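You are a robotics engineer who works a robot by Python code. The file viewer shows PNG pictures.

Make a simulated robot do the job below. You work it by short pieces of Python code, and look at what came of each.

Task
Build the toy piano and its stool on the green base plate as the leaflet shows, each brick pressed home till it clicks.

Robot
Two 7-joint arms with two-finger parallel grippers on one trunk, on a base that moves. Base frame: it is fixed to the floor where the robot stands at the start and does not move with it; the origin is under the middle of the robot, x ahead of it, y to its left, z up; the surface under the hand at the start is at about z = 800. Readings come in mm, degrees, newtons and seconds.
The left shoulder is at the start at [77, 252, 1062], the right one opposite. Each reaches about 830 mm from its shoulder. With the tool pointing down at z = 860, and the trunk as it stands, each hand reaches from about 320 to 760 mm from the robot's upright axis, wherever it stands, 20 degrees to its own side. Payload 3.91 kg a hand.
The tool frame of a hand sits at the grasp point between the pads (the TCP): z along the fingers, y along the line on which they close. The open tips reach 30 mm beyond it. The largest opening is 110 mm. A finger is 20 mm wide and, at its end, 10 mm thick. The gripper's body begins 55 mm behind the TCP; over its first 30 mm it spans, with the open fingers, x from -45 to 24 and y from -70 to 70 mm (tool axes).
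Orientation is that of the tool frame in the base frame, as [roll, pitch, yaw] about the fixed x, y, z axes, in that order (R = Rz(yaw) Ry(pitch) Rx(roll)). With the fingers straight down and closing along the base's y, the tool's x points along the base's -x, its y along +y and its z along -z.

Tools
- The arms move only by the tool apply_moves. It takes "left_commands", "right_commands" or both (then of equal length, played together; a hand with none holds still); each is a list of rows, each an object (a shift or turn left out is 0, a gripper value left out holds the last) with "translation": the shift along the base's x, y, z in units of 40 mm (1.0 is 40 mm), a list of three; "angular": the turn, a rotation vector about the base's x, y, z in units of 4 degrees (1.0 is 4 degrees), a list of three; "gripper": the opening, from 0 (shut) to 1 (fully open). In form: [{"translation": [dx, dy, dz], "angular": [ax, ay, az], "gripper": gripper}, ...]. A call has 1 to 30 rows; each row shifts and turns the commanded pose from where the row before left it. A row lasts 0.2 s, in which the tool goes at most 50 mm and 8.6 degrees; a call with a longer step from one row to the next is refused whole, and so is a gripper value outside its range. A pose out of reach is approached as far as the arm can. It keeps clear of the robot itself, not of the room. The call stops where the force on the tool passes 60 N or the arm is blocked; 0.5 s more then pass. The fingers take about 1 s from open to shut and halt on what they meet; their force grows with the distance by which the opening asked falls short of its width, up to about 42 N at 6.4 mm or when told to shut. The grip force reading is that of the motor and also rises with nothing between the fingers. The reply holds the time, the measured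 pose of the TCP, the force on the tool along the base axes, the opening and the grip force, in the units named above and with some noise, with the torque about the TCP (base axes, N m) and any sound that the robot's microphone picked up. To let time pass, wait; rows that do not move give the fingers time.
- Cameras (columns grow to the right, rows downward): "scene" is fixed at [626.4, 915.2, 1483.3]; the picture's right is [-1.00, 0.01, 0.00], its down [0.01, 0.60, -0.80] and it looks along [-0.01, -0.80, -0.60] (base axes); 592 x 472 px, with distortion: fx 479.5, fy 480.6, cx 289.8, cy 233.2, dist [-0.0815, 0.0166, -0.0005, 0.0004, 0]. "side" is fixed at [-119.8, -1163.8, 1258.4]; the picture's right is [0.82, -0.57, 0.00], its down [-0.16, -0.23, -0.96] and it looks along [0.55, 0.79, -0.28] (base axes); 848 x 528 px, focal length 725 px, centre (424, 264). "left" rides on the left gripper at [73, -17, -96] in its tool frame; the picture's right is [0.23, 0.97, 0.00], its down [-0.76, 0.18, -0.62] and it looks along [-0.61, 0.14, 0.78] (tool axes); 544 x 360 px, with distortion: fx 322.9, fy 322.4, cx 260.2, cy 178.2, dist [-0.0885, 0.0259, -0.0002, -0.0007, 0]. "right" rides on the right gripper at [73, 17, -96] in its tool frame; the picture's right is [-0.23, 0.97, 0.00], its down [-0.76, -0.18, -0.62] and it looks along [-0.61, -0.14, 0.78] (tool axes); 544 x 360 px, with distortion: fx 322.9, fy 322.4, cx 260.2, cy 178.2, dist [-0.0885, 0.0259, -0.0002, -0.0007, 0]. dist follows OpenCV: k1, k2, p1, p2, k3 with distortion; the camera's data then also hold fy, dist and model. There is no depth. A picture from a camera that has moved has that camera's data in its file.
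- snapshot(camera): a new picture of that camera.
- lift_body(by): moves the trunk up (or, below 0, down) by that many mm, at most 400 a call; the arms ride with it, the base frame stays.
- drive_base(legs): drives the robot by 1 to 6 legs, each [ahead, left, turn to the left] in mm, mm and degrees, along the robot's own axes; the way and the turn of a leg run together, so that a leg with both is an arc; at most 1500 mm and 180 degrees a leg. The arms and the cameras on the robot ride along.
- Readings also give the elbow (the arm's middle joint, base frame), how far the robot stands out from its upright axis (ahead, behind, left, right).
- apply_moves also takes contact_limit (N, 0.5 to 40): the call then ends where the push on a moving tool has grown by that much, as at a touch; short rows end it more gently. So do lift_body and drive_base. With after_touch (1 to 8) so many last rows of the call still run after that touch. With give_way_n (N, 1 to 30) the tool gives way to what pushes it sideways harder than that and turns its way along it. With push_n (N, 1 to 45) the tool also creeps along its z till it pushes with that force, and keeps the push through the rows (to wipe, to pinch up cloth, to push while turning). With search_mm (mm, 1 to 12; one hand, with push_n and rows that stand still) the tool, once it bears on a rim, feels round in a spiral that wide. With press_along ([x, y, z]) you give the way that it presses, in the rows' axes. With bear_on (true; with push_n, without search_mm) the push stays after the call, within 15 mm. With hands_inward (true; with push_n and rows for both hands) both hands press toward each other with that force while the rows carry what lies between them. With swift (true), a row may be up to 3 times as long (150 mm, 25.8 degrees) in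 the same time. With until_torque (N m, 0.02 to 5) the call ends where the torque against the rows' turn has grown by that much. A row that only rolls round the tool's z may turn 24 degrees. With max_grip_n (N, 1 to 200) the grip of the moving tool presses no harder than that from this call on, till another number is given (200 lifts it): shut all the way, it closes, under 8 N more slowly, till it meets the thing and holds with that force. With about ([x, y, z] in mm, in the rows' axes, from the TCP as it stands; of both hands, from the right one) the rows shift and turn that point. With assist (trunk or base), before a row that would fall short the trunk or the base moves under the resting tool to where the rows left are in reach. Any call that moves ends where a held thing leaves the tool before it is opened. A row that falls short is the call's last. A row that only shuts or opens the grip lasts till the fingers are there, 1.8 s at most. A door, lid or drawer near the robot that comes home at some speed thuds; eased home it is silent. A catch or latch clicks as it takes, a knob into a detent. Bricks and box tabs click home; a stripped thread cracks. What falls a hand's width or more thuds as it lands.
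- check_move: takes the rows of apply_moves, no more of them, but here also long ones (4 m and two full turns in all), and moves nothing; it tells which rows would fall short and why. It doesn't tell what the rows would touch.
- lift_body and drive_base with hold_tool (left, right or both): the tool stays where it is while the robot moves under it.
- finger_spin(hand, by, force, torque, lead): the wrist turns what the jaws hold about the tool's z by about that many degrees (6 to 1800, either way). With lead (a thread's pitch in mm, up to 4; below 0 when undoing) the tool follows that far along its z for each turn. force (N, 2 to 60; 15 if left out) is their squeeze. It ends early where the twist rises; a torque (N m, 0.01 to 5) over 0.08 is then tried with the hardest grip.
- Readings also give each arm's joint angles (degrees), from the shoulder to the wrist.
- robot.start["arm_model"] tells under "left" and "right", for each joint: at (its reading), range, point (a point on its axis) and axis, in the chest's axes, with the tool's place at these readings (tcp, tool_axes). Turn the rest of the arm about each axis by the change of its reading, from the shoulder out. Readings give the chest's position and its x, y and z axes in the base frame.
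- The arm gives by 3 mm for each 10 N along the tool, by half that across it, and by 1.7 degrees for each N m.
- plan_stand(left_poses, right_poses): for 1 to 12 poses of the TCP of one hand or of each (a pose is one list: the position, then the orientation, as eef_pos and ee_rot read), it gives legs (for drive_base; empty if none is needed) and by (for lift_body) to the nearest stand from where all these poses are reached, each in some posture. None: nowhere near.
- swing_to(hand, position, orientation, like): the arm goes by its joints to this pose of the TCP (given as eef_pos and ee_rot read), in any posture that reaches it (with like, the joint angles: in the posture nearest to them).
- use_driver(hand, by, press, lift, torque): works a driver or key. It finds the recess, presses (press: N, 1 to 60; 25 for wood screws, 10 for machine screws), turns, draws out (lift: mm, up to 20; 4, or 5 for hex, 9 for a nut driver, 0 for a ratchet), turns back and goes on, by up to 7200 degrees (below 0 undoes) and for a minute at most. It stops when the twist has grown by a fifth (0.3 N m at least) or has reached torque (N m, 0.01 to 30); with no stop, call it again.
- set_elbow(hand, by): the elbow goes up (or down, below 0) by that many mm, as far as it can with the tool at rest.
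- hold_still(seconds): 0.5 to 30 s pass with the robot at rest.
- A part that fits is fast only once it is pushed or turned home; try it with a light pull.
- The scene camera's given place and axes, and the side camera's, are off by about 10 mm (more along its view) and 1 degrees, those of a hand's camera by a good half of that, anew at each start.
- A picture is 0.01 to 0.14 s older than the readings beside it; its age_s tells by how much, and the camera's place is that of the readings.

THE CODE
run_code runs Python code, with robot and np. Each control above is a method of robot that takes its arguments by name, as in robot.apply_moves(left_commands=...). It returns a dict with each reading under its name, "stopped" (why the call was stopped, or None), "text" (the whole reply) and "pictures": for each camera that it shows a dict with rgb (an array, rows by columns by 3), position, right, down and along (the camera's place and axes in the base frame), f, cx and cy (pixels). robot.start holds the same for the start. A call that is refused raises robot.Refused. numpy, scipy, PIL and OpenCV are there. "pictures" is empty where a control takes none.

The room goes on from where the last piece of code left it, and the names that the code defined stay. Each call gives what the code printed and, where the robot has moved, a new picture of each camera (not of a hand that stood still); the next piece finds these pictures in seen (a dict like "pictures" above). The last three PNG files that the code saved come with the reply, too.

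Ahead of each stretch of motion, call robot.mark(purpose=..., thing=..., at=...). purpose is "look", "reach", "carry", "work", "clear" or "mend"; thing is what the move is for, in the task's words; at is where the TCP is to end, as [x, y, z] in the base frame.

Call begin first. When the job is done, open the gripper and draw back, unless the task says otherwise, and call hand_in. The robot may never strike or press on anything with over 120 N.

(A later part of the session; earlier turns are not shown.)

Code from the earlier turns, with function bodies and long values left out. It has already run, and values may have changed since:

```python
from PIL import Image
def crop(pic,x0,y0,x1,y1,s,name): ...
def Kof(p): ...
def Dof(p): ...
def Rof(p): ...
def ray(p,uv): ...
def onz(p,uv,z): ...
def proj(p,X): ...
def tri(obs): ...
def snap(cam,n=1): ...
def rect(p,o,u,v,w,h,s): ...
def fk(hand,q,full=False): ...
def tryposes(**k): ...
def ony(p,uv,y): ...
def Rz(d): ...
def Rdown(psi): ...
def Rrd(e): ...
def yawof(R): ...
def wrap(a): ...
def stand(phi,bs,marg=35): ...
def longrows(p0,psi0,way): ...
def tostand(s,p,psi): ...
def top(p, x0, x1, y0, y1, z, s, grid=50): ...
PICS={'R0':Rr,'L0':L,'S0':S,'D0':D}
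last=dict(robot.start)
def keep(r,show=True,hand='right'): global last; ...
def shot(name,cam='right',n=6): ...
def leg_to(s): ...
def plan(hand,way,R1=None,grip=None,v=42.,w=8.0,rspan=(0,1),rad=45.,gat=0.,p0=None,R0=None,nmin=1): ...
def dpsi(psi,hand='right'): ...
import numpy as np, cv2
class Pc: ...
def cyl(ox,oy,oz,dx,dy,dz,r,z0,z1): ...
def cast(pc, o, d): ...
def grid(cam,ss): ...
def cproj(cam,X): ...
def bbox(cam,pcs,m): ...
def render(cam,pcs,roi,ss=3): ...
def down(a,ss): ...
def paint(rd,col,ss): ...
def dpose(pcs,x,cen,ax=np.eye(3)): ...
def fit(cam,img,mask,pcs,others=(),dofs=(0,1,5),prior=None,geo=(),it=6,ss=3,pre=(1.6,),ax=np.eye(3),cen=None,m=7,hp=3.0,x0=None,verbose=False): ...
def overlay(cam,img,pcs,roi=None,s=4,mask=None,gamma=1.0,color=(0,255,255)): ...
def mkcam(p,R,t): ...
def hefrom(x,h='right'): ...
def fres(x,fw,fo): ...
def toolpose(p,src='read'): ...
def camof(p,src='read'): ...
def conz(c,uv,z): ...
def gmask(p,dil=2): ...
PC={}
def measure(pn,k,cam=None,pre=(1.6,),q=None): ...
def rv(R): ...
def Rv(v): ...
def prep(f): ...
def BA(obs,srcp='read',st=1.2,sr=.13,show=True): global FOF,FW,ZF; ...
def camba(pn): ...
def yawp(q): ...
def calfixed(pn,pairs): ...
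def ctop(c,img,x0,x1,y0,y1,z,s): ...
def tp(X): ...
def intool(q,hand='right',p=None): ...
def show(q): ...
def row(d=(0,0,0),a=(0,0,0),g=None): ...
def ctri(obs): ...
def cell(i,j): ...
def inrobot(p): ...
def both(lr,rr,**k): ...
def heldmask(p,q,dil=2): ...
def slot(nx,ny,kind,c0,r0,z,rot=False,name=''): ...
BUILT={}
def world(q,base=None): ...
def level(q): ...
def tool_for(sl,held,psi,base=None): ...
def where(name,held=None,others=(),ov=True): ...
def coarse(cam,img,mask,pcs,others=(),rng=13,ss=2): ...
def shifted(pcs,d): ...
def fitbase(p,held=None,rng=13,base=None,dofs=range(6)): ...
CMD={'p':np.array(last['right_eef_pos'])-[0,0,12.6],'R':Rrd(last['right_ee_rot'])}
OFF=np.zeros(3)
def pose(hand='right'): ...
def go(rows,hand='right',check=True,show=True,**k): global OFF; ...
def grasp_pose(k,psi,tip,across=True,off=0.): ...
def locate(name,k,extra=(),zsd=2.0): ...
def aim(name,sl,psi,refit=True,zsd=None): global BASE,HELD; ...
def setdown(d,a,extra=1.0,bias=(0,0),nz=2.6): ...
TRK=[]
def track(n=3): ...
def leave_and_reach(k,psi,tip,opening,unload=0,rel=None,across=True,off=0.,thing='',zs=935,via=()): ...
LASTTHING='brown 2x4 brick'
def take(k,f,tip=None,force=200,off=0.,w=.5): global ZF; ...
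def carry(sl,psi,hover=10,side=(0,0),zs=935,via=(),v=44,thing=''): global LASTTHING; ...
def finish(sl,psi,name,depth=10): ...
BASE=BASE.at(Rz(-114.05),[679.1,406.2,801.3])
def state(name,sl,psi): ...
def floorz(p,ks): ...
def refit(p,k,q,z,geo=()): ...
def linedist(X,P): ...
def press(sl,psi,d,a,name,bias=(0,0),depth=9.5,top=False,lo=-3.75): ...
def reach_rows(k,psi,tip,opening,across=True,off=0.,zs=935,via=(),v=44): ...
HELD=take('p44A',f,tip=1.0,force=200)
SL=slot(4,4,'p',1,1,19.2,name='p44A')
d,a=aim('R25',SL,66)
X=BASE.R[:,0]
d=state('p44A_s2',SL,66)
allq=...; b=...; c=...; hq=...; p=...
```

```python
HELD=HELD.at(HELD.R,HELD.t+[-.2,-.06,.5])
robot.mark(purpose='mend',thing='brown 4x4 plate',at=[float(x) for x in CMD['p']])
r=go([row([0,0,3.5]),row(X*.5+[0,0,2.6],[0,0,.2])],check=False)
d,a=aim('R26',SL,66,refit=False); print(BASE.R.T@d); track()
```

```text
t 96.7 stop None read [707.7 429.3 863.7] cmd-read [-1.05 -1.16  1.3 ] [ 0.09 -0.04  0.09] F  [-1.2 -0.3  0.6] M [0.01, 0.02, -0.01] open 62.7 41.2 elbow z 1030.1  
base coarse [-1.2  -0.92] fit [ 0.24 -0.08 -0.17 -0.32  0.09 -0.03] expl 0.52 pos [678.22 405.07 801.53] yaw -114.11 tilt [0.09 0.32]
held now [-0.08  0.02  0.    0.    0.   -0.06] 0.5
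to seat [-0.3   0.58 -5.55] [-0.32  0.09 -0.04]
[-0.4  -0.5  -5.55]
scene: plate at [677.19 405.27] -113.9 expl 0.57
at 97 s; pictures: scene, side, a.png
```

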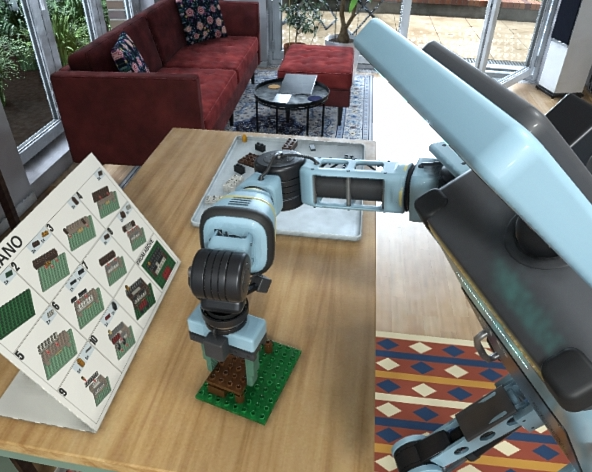

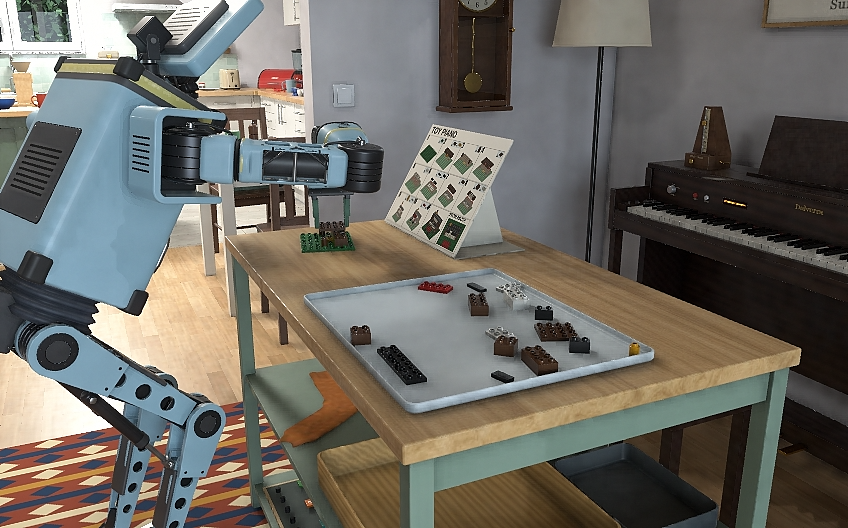

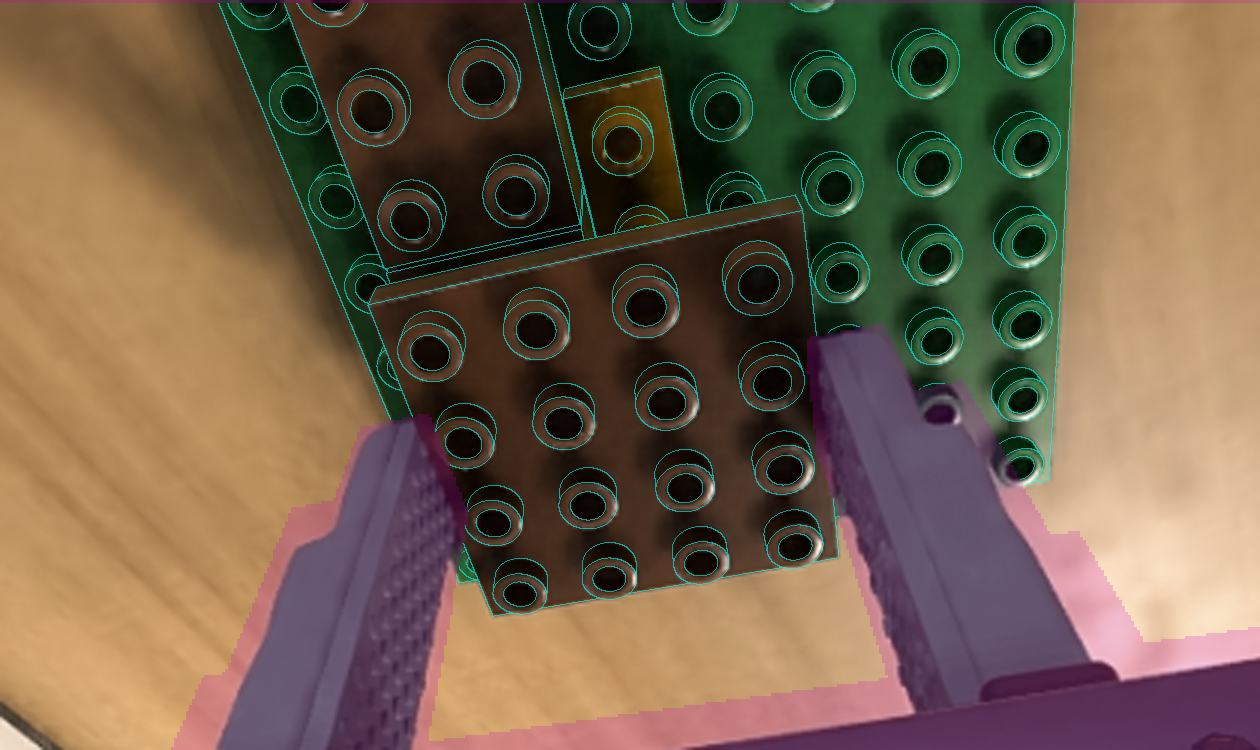

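```python
robot.mark(purpose='work',thing='brown 4x4 plate',at=[float(x) for x in CMD['p']+d])
r=go([row(BASE.R@[-.15,-.45,-.5])]+[row([0,0,-1.1])]*3,check=False)
d=state('p44A_s3',SL,66)
```

```text
t 97.6 stop None read [707.1 430.3 859.6] cmd-read [-0.8  -1.84  1.6 ] [ 0.13  0.05 -0.01] F  [1.4 0.4 2.9] M [0.02, -0.03, 0.05] open 62.7 41.3 elbow z 1027.2  
base coarse [-0.53 -0.79] fit [ 0.44  0.67 -1.77 -0.36  0.02 -0.01] expl 0.52 pos [678.14 404.95 799.76] yaw -114.13 tilt [0.02 0.36]
to seat [-0.09  0.17 -3.2 ] plate axes [-0.14 -0.16 -3.2 ] [-0.36  0.02 -0.05] | slip [-0.34 -0.06  0.44  0.37 -0.11  0.05] 0.49
at 98 s; pictures: scene, side
```

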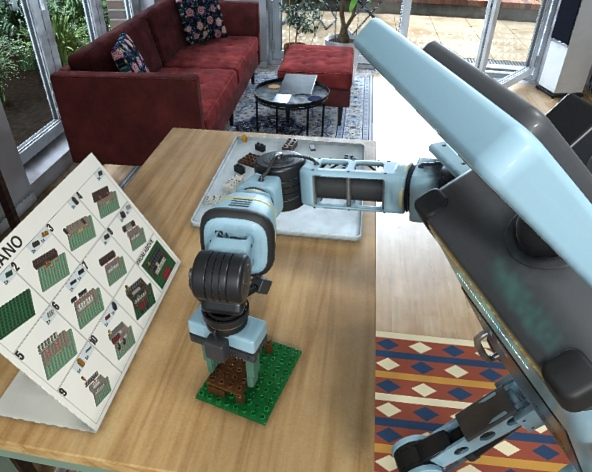

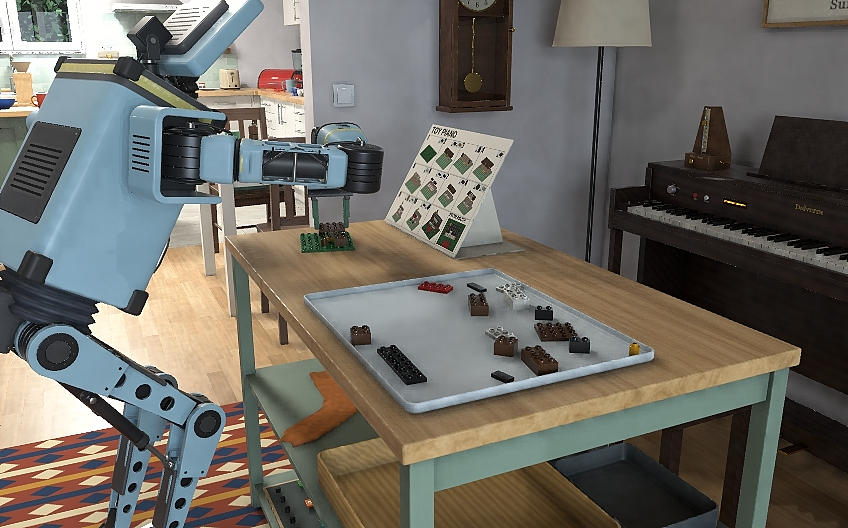

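```python
r,d=finish(SL,66,'p44A',13.5)
```

```text
t 98.7 stop None read [707.4 430.5 857.6] cmd-read [-1.1  -2.04 -9.9 ] [-0.08  0.8  -0.01] F [-2.95, -1.95, 23.56] [-2.3 -3.1 24. ] M [-0.09, -0.15, 0.01] open 62.7 42.0 elbow z 1030.6  
base coarse [-0.38  0.28] fit [ 0.07 -0.38 -0.31 -0.37  0.8   0.01] expl 0.52 pos [677.78 404.97 801.22] yaw -114.10 tilt [0.8  0.37]
to seat [ 0.33  0.2  -0.13] plate axes [-0.32  0.22 -0.12] [-0.37  0.8  -0.03] | slip [-0.39 -0.02  0.15  0.92 -0.26 -0.02] 0.48
scene: plate at [677.02 405.59] -113.8 expl 0.63
at 99 s; pictures: scene, right, side
```

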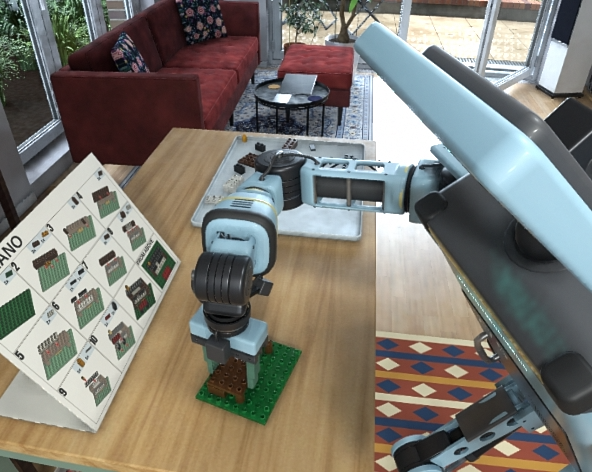

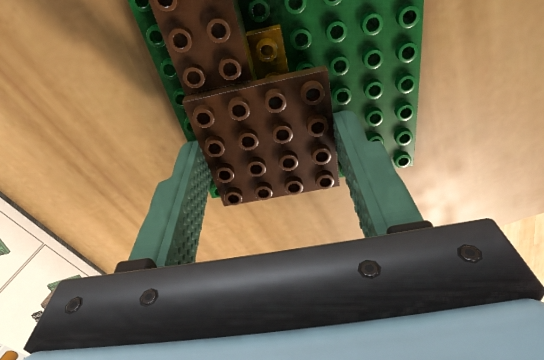

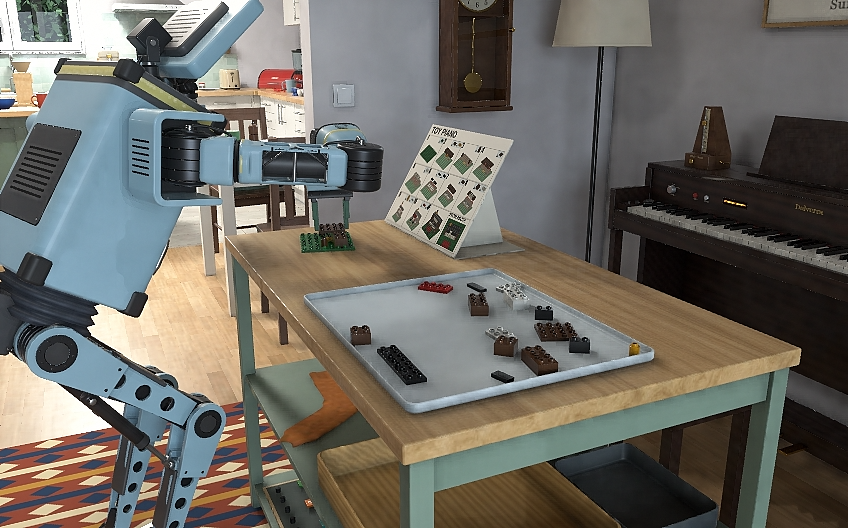

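```python
def seatcheck(p,sl,held=None,b=None,name='a.png',guess=None):
    c=camof(p)
    if b is None: b,f,_,_=fitbase(p,held if held is not None else intool(world(sl),p=p))
    allq=[world(q,b) for k,q in BUILT.items() if q is not sl]; w=world(sl,b)
    g=fit(c,p['rgb'],gmask(p,1),[w],[b]+allq,dofs=range(6) if sl.kind!='r' else (0,1,2),pre=(1.6,),ax=b.R,prior=[2,2,3,3,3,2],x0=guess)
    h=g['pcs'][0]; print('piece-slot (plate axes)',g['x'],'sd',g['sd'],'expl',round(g['expl'],2),'corner heights',((h.corners(False)-w.corners(False))@b.R[:,2])[::2])
    g2=fit(c,p['rgb'],gmask(p,1),[w],[b]+allq,dofs=(2,3,4) if sl.kind!='r' else (2,),pre=(1.6,),ax=b.R,prior=[2,2,3,3,3,2],x0=guess); print(' height only',g2['x'][2:5],round(g2['expl'],2))
    Image.fromarray(overlay(c,p['rgb'],[w,b]+allq,bbox(c,[w],25),6,gmask(p,1),gamma=.65)).save(name); return g
g=seatcheck(PICS['p44A_p'],SL,HELD); print(last['text'])
```

```text
base coarse [-0.38  0.28] fit [ 0.07 -0.38 -0.31 -0.37  0.8   0.01] expl 0.52 pos [677.78 404.97 801.22] yaw -114.10 tilt [0.8  0.37]
piece-slot (plate axes) [-0.08  0.04  0.35  1.54  0.62 -0.04] sd [0.03 0.01 0.04 0.04 0.03 0.02] expl 0.57 corner heights [-0.16  1.54 -0.84  0.86]
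 height only [0.47 1.47 0.56] 0.57
t: 98.7
left_eef_pos: [499.9, 857.3, 1019.6]
left_ee_rot: [180.0, 0.3, -158.9]
left_force: [-0.9, -0.5, -0.4]
left_mean force: [0.21, 0.14, 0.37]
left_moment: [0.0, 0.02, -0.02]
left_opening: 110.0
left_grasp_force: 0.0
left_joint angles: [141.9, 68.8, -82.6, 126.6, -68.6, 106.0, -108.7]
left_elbow: [290.7, 1064.2, 1117.2]
right_eef_pos: [707.4, 430.5, 857.6]
right_ee_rot: [-179.3, 0.4, -114.0]
right_force: [-2.3, -3.1, 24.0]
right_mean force: [-2.95, -1.95, 23.56]
right_moment: [-0.09, -0.15, 0.01]
right_opening: 62.7
right_grasp_force: 42.0
right_joint angles: [115.6, 36.2, -83.8, 105.6, 84.6, -93.4, 14.0]
right_elbow: [623.1, 131.5, 1030.6]
right joints allow a turn about the tool's z of: [160.0, -180.0]
trunk travel left (down, up): [-325.0, 189.0]
robot x, y, heading: [186.4, 477.0, 10.9]
stands out: [560.0, 313.0, 620.0, 490.0]
chest position: [244.5, 492.4, 1072.0]
chest axes: [[0.8301, 0.1619, -0.5337], [-0.1916, 0.9815, -0.0003], [0.5237, 0.1025, 0.8457]]
at 99 s; pictures: a.png
```

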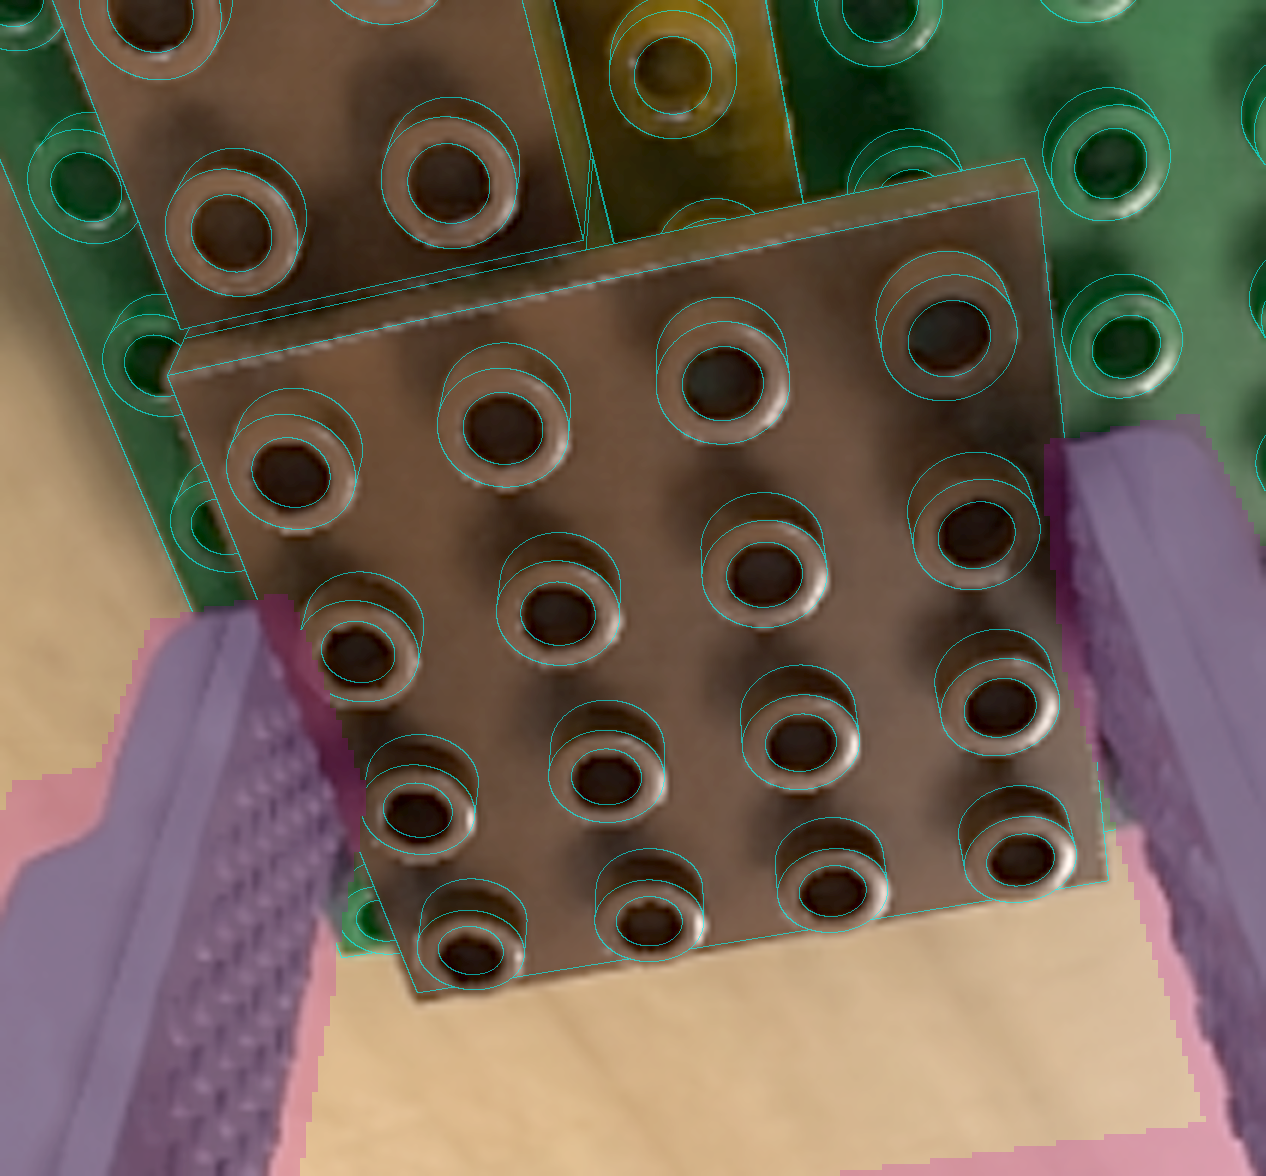

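```python
av=BASE.R@np.array([-1.8,-.7,0]); sh=Rv(av)@[0,0,30]-[0,0,30.] if False else Rv(av)@np.array([0,0,30.])-np.array([0,0,30.])
r=go([row(sh/2+[0,0,-2],av/2)]*2+[row()]*2,check=False)
p=shot('p44A_p2'); p['T']=CMD['p']*[1,1,0]+[0,0,last['right_eef_pos'][2]+OFF[2]]; p['R']=Rrd(last['right_ee_rot'])
g=seatcheck(p,SL,HELD)
```

```text
t 99.6 stop None read [708.2 430.6 856. ] cmd-read [ -0.89  -2.19 -12.31] [ 0.24  0.77 -0.11] F [-3.13, -2.56, 29.16] [-4.  -1.3 29.6] M [-0.09, -0.09, 0.03] open 62.7 41.5 elbow z 1028.2 HEARD click
base coarse [ 0.5  -0.95] fit [-0.06  0.61 -1.22 -0.51 -0.1   0.12] expl 0.52 pos [678.68 404.7  800.31] yaw -114.00 tilt [-0.1   0.51]
piece-slot (plate axes) [-0.02  0.1  -0.13  0.2   0.26 -0.05] sd [0.02 0.01 0.03 0.04 0.03 0.02] expl 0.58 corner heights [-0.1   0.13 -0.38 -0.16]
 height only [-0.08  0.11  0.23] 0.58
at 100 s; pictures: scene, side, a.png
```

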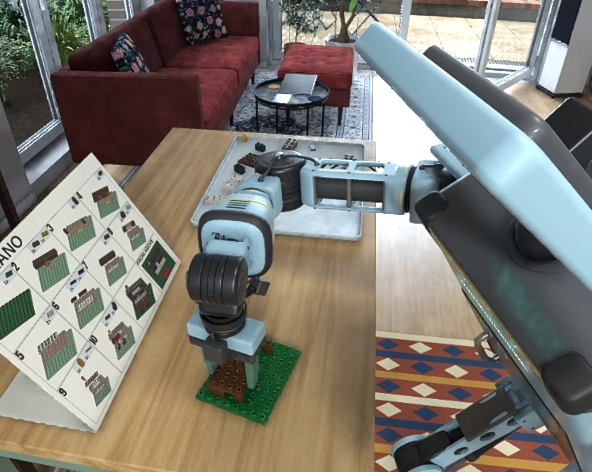

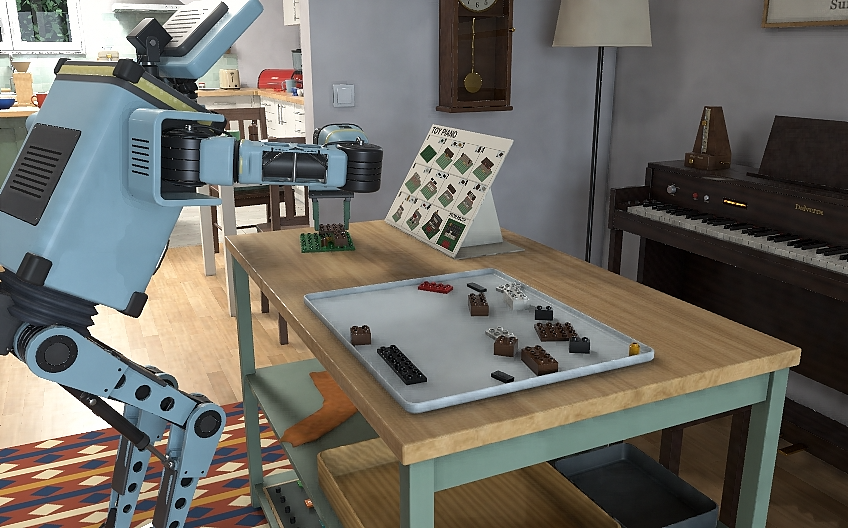

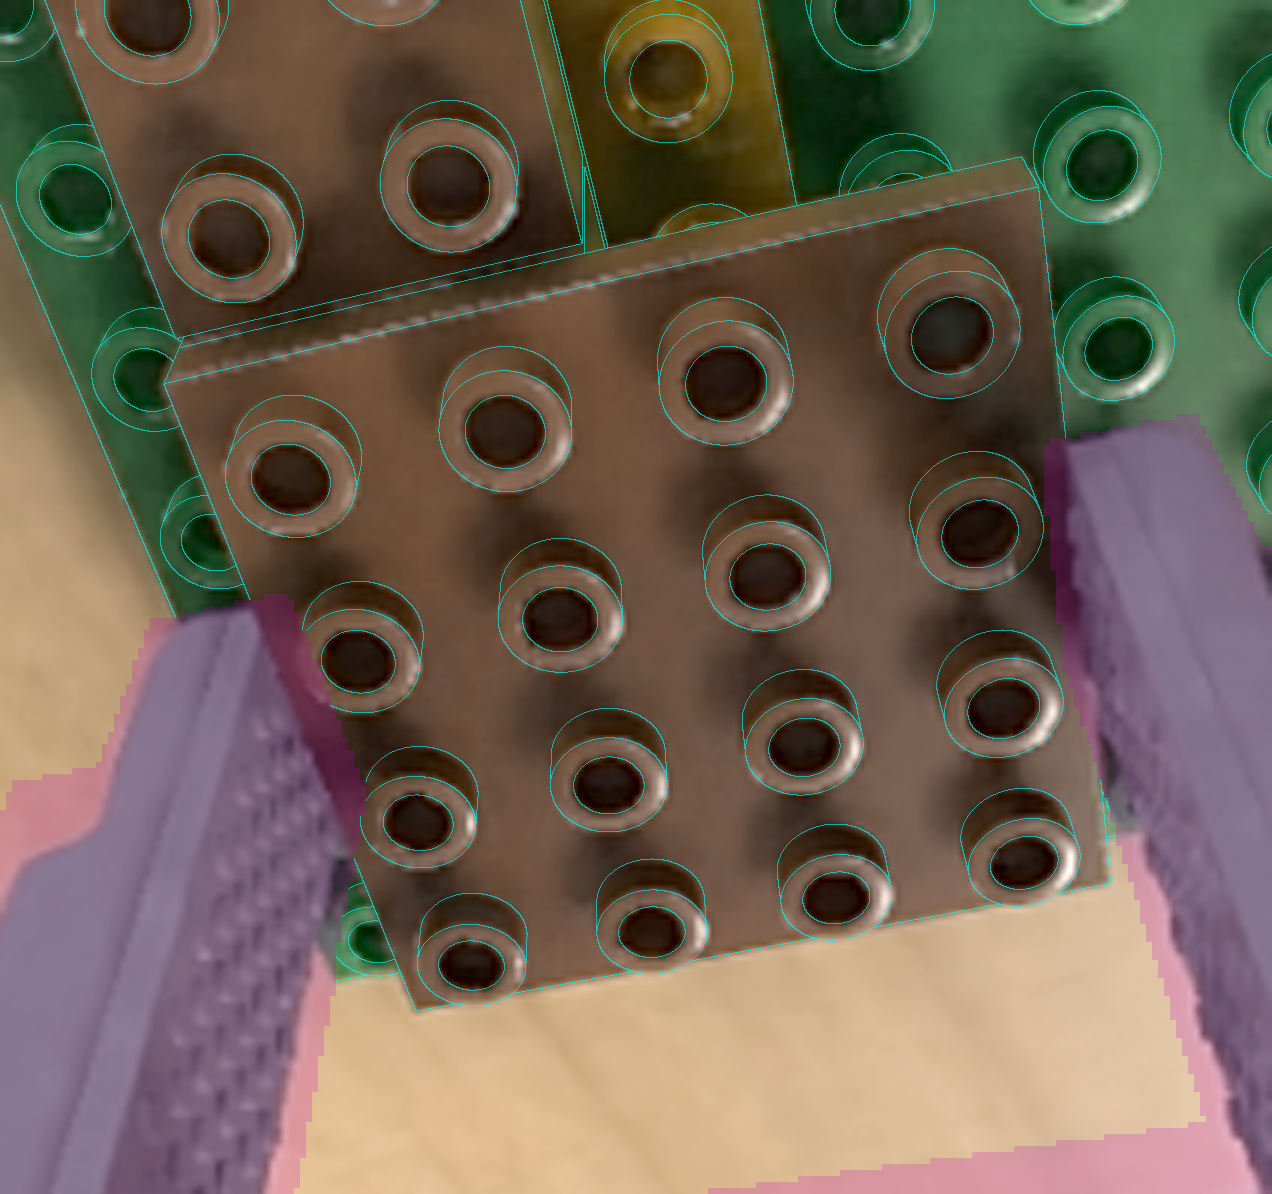

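```python
BUILT['p44A']=SL
def aim(name,sl,psi,zsd=None):
    global BASE,HELD
    p=shot(name); b,f,c,m=fitbase(p,HELD); BASE=level(b); T,R=pose()
    big=HELD.kind!='t' and HELD.nx*HELD.ny>=4; zsd=zsd or (1.0 if big else None)
    dofs=(0,1)+((2,) if zsd else ())+((5,) if HELD.kind!='r' else ())
    g=fit(c,p['rgb'],gmask(p,1),[HELD.moved(R,T)],f['pcs'],dofs=dofs,pre=(),prior=[1,1,zsd or 1,1,1,1],ax=R)
    print('held now',g['x'],g['sd'],round(g['expl'],2))
    if g['expl']>.3 and np.abs(g['x']).max()<1.6:
        w=.85 if big else .5; x=g['x']*w; HELD=dpose([HELD],x,HELD.t+HELD.R[:,2]*HELD.h)[0]
    Tt,Rt=tool_for(sl,HELD,psi,b); d=Tt-p['T']; a=rv(Rt@p['R'].T); print('to seat',d,'plate axes',b.R.T@d,a)
    Image.fromarray(overlay(c,p['rgb'],[HELD.moved(R,T)]+f['pcs'],[60,0,480,250],3,gmask(p,1),gamma=.8)).save('a.png')
    return d,a
def setdown(d,a,extra=0.,bias=(0,0)):
    d=np.array(d,float); d[:2]+=(BASE.R@np.r_[np.array(bias)+[.12,0],0])[:2]; h=-d[2]; rows=[]
    lat=np.linalg.norm(d[:2]); n=1 if lat<1.2 else 2; z1=max(h-6.6,0.4)
    rows+=[row([d[0]/n,d[1]/n,-z1/(n+1)],[0,0,a[2]/n])]*n+[row([0,0,-z1/(n+1)])]
    rest=h-z1-1.2+extra; k=int(np.ceil(rest/1.4)); return rows+[row([0,0,-rest/k])]*k
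def press(sl,psi,d,a,name,bias=(0,0),depth=11,top=False,lo=-3.65):
    robot.mark(purpose='work',thing=LASTTHING,at=[float(x) for x in CMD['p']+d])
    r=go(setdown(d,a,bias=bias),check=False)
    d=state(name+'_s',sl,psi)
    if 'heard' in r: print('clicked on the way down'); track(); return r,d
    if lo<d[2] and np.linalg.norm(d[:2])<.8:
        if top: return r,d
        return finish(sl,psi,name,depth)
    print('NOT PRESSED'); return r,d
def drive(s):
    global OFF
    a=last['robot x, y, heading']; r=keep(robot.drive_base(legs=[leg_to(s)]),False); b=r['robot x, y, heading']
    Q=Rz(b[2]-a[2]); CMD['p']=Q@(CMD['p']-[a[0],a[1],0])+[b[0],b[1],0]; CMD['R']=Q@CMD['R']; OFF=CMD['p']-np.array(r['right_eef_pos'])
    print('t',r['t'],'base',b,'stop',r['stopped'],'cmd-read',OFF,'F',r['right_force'],r.get('heard','')); return r
P1=stand(20,35,45); print(P1)
# would the far plate and the far end of the piano be in reach from there?
x,y,h=last['robot x, y, heading']; sh=np.r_[np.array([x,y])-P1[:2],0]
Tg,ps=grasp_pose('p44B',57,2); print(Tg,ps)
for tgt,psi in((Tg,ps),(np.array([731,440,905]),66),(np.array([590,-446,840]),70),(np.array([422,-206,840]),64),(np.array([796,-146,836]),1)):
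    print(robot.check_move(right_commands=longrows(CMD['p'],66,[(np.array([680,250,935]),66),(tgt+sh+[0,0,70],psi),(tgt+sh,psi)]))['text'][:150])
```

```text
[158.44 288.18  11.1 ]
[ 703.61 -366.82  837.19] 56.74837304612956
every row is in reach
every row is in reach
every row is in reach
every row is in reach
every row is in reach
at 100 s; pictures: scene, side
```

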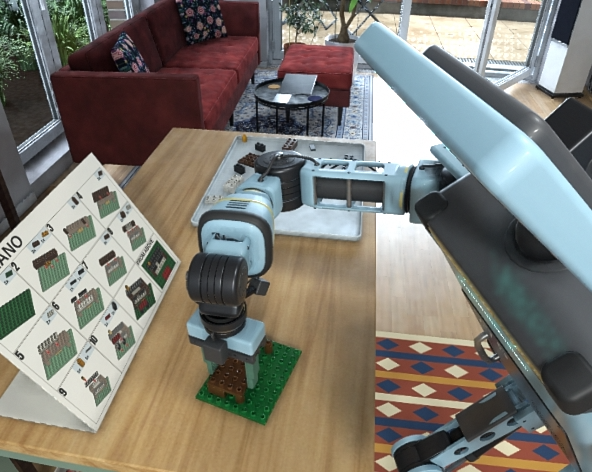

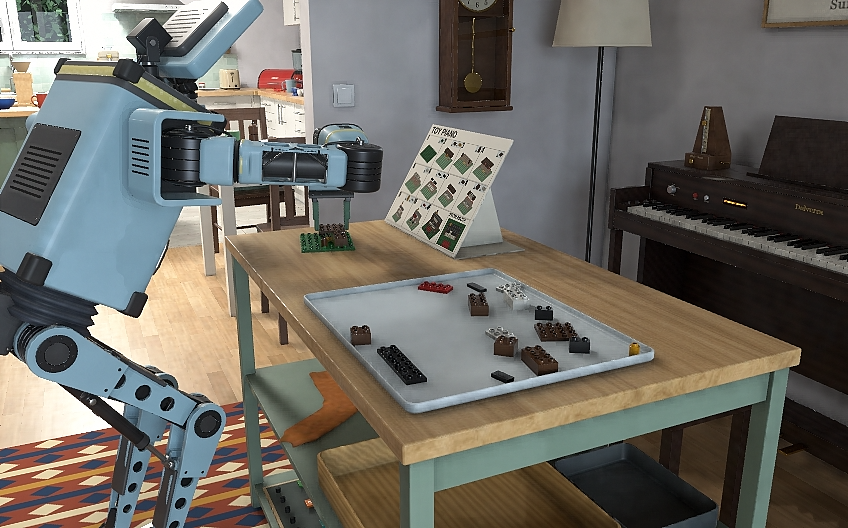

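```python
robot.mark(purpose='clear',thing='brown 4x4 plate',at=[float(x) for x in CMD['p']+[0,0,14]])
go([row([0,0,8]),row([0,0,6]),row(g=73)],check=False,show=False)
T,R=pose(); robot.mark(purpose='reach',thing='brown 4x4 plate',at=[float(x) for x in Tg])
r=go(plan('right',[np.r_[T[:2],940],np.r_[(Tg+sh)[:2],890]],ps-yawof(R),grip=78,gat=.12,rspan=(.08,.8),v=44,rad=38))
r=drive(P1)
p,c,m,f=locate('R27','p44B'); track(); rf=floorz(p,['k12A','k12B','w24'])
Image.fromarray(overlay(c,p['rgb'],f['pcs']+rf,[0,0,544,260],3,m)).save('a.png')
```

```text
t 104.5 stop None read [ 734.  -176.6  887.8] cmd-read [-2.43 -1.4   2.2 ] [ 0.11 -0.19 -0.45] F  [-0.5  0.3  0. ] M [0.03, -0.03, -0.02] open 77.4 0.1 elbow z 1060.1  
t 107.0 base [155.9, 294.7, 11.2] stop None cmd-read [-3.21  3.96  2.6 ] F [-0.6, -0.4, 0.2] 
p44B coarse [-2.79  5.54] fit [ 0.02 -0.41  0.69  0.    0.   -0.29] [0.01 0.02 0.04 0.02] expl 0.68 | in tool pos [ 5.56  0.75 84.43] yaw -179.41 tilt [0. 0.]
scene: plate at [680.24 405.78] -115.46 expl 0.65
 ref k12A [-2.02  4.98  0.61] sd z 0.1 expl 0.8 n 1479
Traceback (most recent call last):
  File "code65", line 7, in <module>
    p,c,m,f=locate('R27','p44B'); track(); rf=floorz(p,['k12A','k12B','w24'])
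                                              ~~~~~~^^^^^^^^^^^^^^^^^^^^^^^^^
  File "code43", line 15, in floorz
    d=coarse(c,p['rgb'],m,[q],oth); f=fit(c,p['rgb'],m,shifted([q],d),shifted(oth,d),dofs=(0,1,2,5),prior=[5,5,3,1,1,3])
  File "code34", line 6, in coarse
    Wt=cv2.dilate(own[::ss,::ss].astype(np.uint8),np.ones((7,7),np.uint8))*M
       ~~~~~~~~~~^^^^^^^^^^^^^^^^^^^^^^^^^^^^^^^^^^^^^^^^^^^^^^^^^^^^^^^^^
cv2.error: OpenCV(4.12.0) /io/opencv/modules/imgproc/src/morph.dispatch.cpp:1037: error: (-215:Assertion failed) !src.empty() in function 'dilate'
at 107 s; pictures: scene, right, left, side
```

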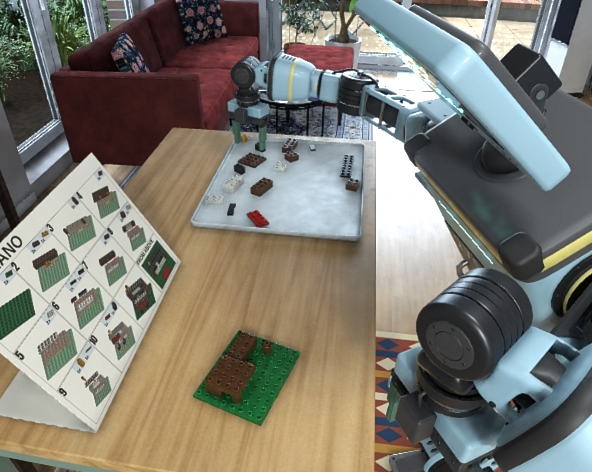

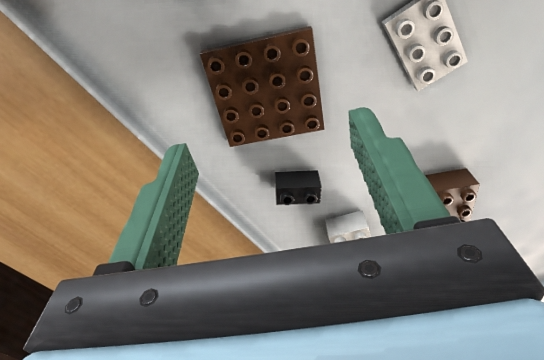

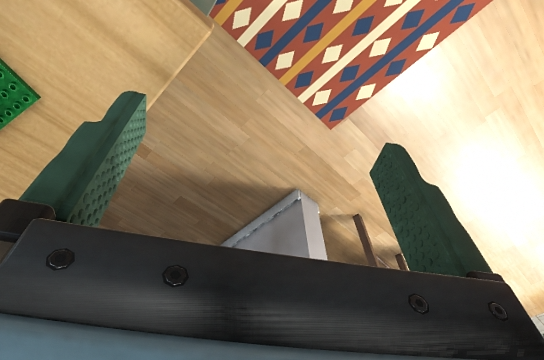

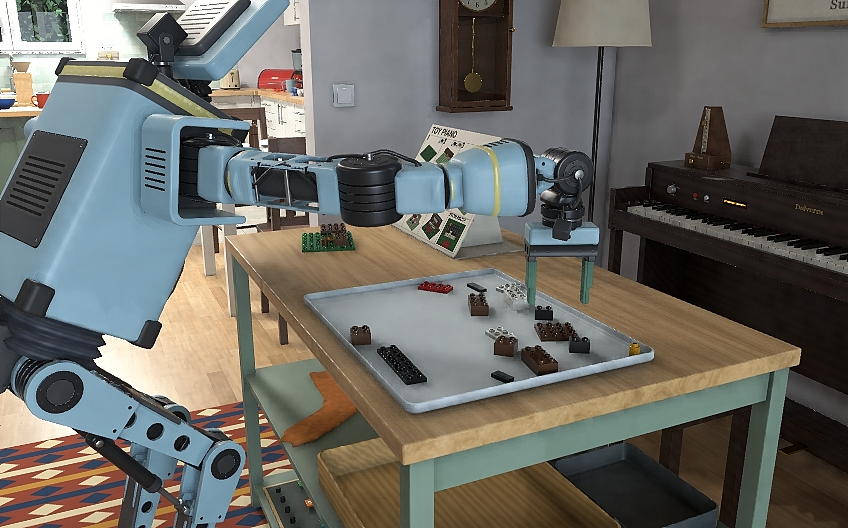

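```python
def sync(k,f):
    global OFF
    e=PC[k].t-f['pcs'][0].t; dy=wrap(yawp(PC[k])-yawp(f['pcs'][0])) if PC[k].kind!='r' else 0
    CMD['p']=CMD['p']+e; OFF=OFF+e; CMD['R']=Rz(dy*.7)@CMD['R']; print('sync',e,dy)
sync('p44B',f)
def rebase():
    global BASE,TREF
    t=TRK[-1]; BASE=BASE.at(Rz(yawp(BASE)+yawp(t)-TREF[1]),BASE.t+np.r_[t.t[:2]-TREF[0],0]); TREF=(t.t[:2].copy(),yawp(t)); print('BASE',show(BASE))
TREF=(np.array([677.19,405.27]),-113.9); rebase()
Tg,ps=grasp_pose('p44B',57,5.5); T,R=pose()
r=go(plan('right',[np.r_[Tg[:2],868],Tg],ps-yawof(R),v=20,rad=15,rspan=(0,.5)))
p,c,m,f=locate('R28','p44B')
qt=intool(f['pcs'][0])
if f['expl']>.3 and np.linalg.norm(qt.t[:2])<4 and 32<qt.t[2]<39:
    HELD=take('p44B',f,tip=1.0,force=200)
    SL=slot(4,4,'p',5,1,19.2,name='p44B')
    r=carry(SL,66,hover=11,side=(5,0),thing='brown 4x4 plate')
    d,a=aim('R29',SL,66)
```

```text
sync [ 2.77 -5.13 -0.69] 0.2901736790006453
BASE pos [681.28 405.64 801.53] yaw -115.68 tilt [ 0. -0.]
t 108.3 stop None read [ 705.9 -367.1  837.9] cmd-read [-2.29  0.28  2.79] [ 0.2  -0.25 -0.15] F  [-0.6 -0.7  0.7] M [-0.02, 0.01, 0.0] open 77.4 0.1 elbow z 1048.6  
p44B coarse [0.39 0.39] fit [-0.1  -0.41  0.24  0.    0.   -0.1 ] [0.01 0.01 0.03 0.02] expl 0.65 | in tool pos [-0.14 -0.26 35.57] yaw -179.90 tilt [-0.  0.]
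t 109.5 stop None read [ 705.8 -366.8  835.4] cmd-read [-1.9  -0.05  1.71] [ 0.03 -0.14 -0.15] F  [0.  0.4 0.3] M [0.01, -0.01, 0.0] open 62.5 41.9 elbow z 1048.2  
held pos [ 0.27  0.09 32.  ] yaw -179.94 tilt [-0.  0.] 0.63 z free [-0.07 -0.01  0.1 ] 0.03
t 114.4 stop None read [682.2 366.1 867. ] cmd-read [-2.34 -0.53  3.13] [ 0.14 -0.18 -0.12] F  [ 0.2 -0.2  0.5] M [0.05, -0.01, 0.0] open 62.5 42.1 elbow z 1035.2  
base coarse [-0.12  0.83] fit [ 0.09 -0.16  0.34  0.11 -0.15 -0.19] expl 0.55 pos [681.28 406.33 801.86] yaw -115.87 tilt [-0.15 -0.11]
held now [-0.17  0.03  0.05  0.    0.   -0.  ] [0.02 0.01 0.03 0.02] 0.62
to seat [  1.87   4.94 -10.69] plate axes [ -5.22  -0.49 -10.7 ] [ 0.11 -0.15 -0.19]
at 114 s; pictures: scene, right, side, a.png
```

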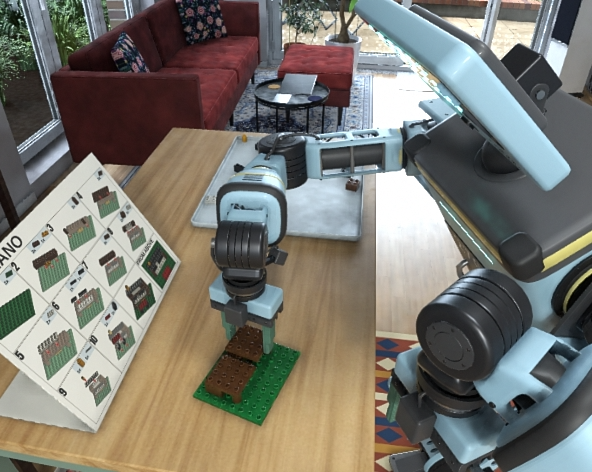

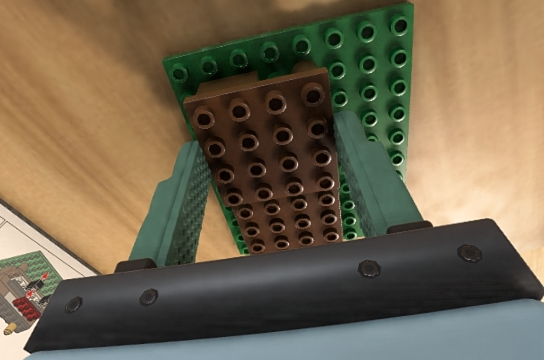

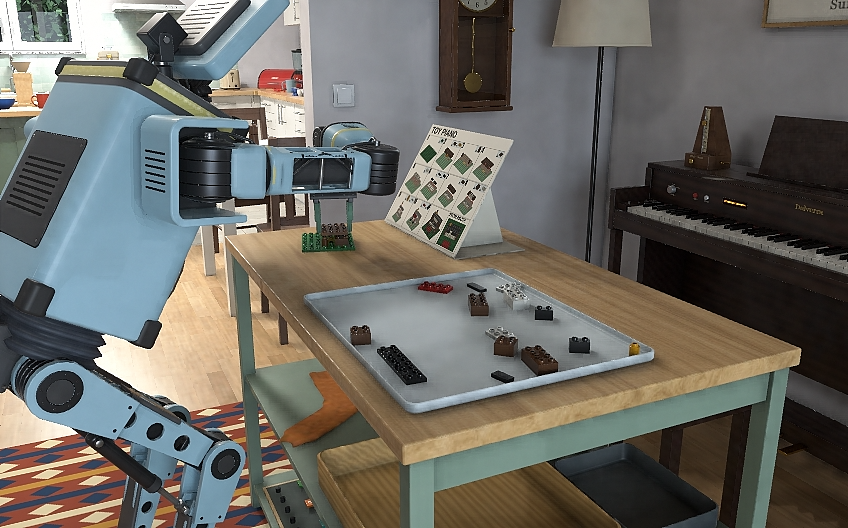

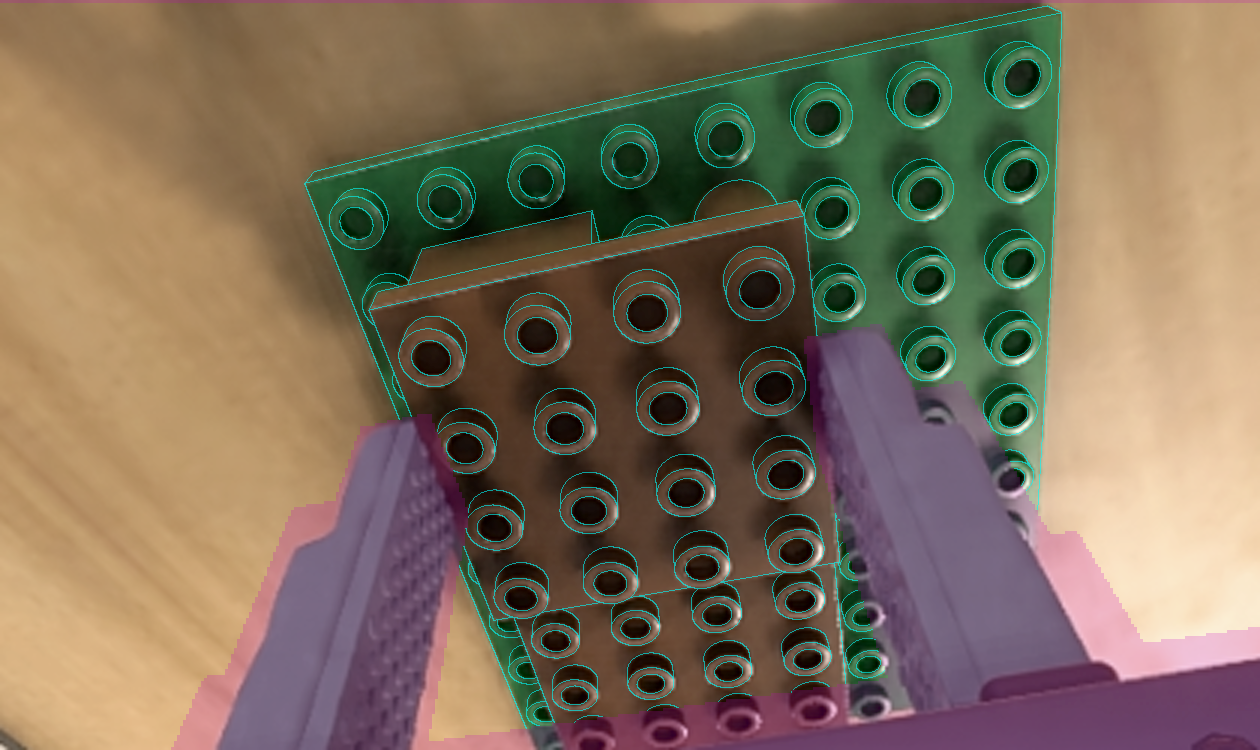

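```python
def rollpress(av_plate,depth,name,sl):
    av=BASE.R@np.array(av_plate,float); v=np.array([0,0,HELD.t[2]-3.]); sh=Rv(av)@v-v
    r=go([row(sh/4+[0,0,-depth/4],av/4)]*4+[row()]*2,check=False)
    p=shot(name+'_p'); p['T']=CMD['p']*[1,1,0]+[0,0,last['right_eef_pos'][2]+OFF[2]]; p['R']=Rrd(last['right_ee_rot'])
    seatcheck(p,sl,HELD); return r,av,sh
r,d=press(SL,64,d,a,'p44B',bias=(.1,0),top=True)
if -3.65<d[2] and np.linalg.norm(d[:2])<.8:
    r,av,sh=rollpress([-1.2,.2,0],16,'p44B',SL); track()
```

```text
t 115.9 stop None read [684.  370.8 859.8] cmd-read [-2.37 -0.5   0.84] [ 0.05 -0.13 -0.21] F  [-0.1  0.9  1.9] M [-0.05, 0.0, -0.06] open 62.5 42.1 elbow z 1029.9  
base coarse [-0.3  -0.46] fit [ 0.29  0.2  -0.39  0.1  -0.03 -0.06] expl 0.54 pos [681.25 406.06 801.48] yaw -115.93 tilt [-0.03 -0.1 ]
to seat [ 0.13 -0.06 -3.87] plate axes [-0.    0.15 -3.87] [ 0.1  -0.03 -0.06] | slip [-0.07 -0.    0.05  0.11 -0.11  0.03] 0.56
NOT PRESSED
at 116 s; pictures: scene, right, side
```

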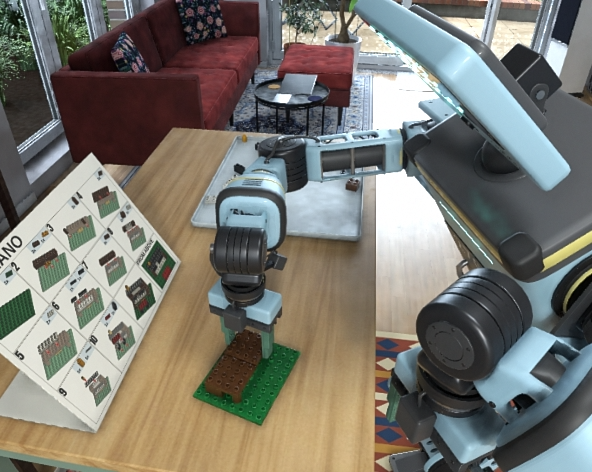

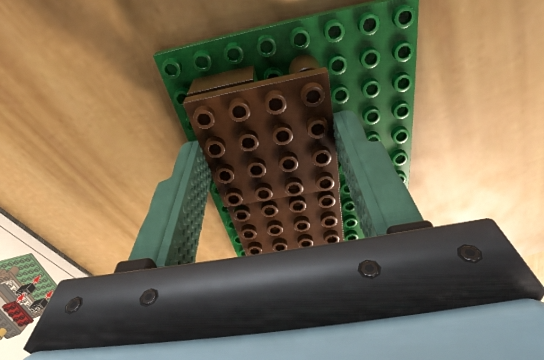

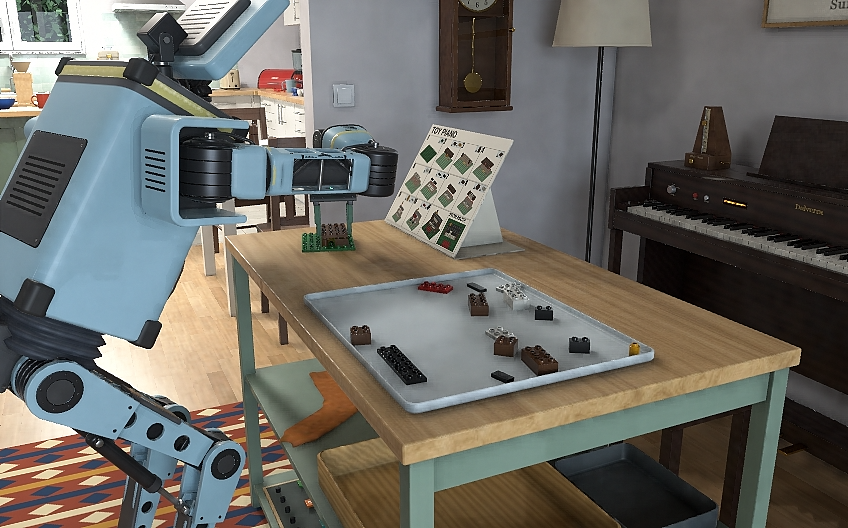

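```python
r=go([row([0,0,-1.5])]*2,check=False); d=state('p44B_s2',SL,64)
if -3.5<d[2] and np.linalg.norm(d[:2])<.8:
    r,av,sh=rollpress([-1.2,.2,0],14,'p44B',SL); track()
```

```text
t 116.4 stop None read [684.  370.8 859.4] cmd-read [-2.37 -0.5  -1.76] [ 0.14 -0.18 -0.21] F  [-0.4 -1.5  6.5] M [-0.06, -0.02, -0.06] open 62.5 41.5 elbow z 1029.9  
base coarse [-0.3  -0.46] fit [ 0.27  0.18 -0.44  0.12 -0.07 -0.07] expl 0.54 pos [681.24 406.05 801.42] yaw -115.94 tilt [-0.07 -0.12]
to seat [ 0.09 -0.1  -3.54] plate axes [ 0.06  0.12 -3.54] [ 0.12 -0.07 -0.07] | slip [-0.07 -0.    0.05  0.12 -0.11  0.03] 0.57
at 116 s; pictures: scene, side
```

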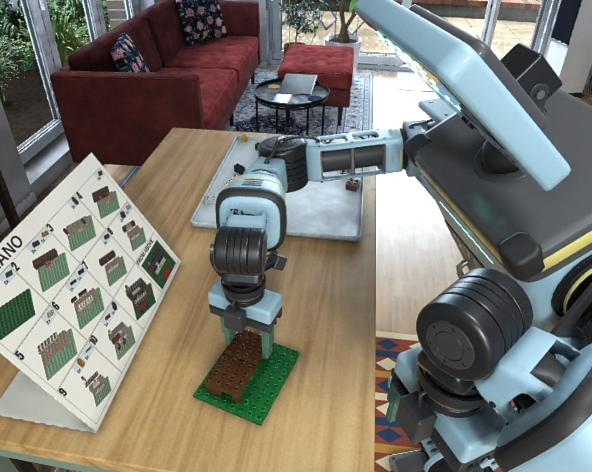

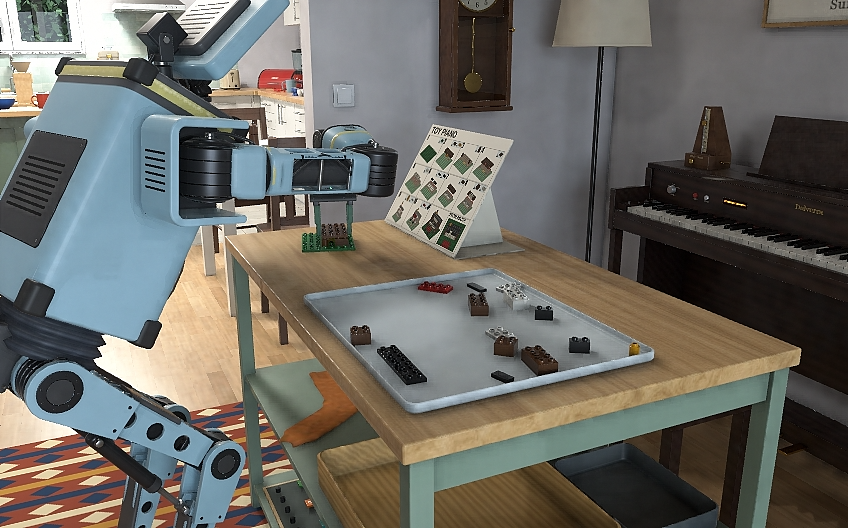

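```python
r,av,sh=rollpress([-1.2,.2,0],16,'p44B',SL); track()
```

```text
t 117.7 stop None read [682.9 370.6 855.6] cmd-read [ -0.76  -0.65 -13.97] [-0.23  0.67 -0.  ] F [0.78, -2.27, 30.2] [ 0.7 -2.9 30.6] M [-0.1, -0.25, 0.02] open 62.5 42.3 elbow z 1026.0 HEARD click
base coarse [0. 0.] fit [ 0.06 -0.21 -0.27 -0.13  0.15  0.05] expl 0.53 pos [681.29 406.07 801.6 ] yaw -115.81 tilt [0.15 0.13]
piece-slot (plate axes) [-0.1   0.03 -0.13  0.24  0.02 -0.04] sd [0.02 0.01 0.03 0.05 0.04 0.03] expl 0.58 corner heights [-0.25  0.01 -0.27 -0.01]
 height only [ 0.03  0.18 -0.08] 0.58
scene: plate at [680.24 405.55] -115.44 expl 0.68
at 118 s; pictures: scene, right, side, a.png
```

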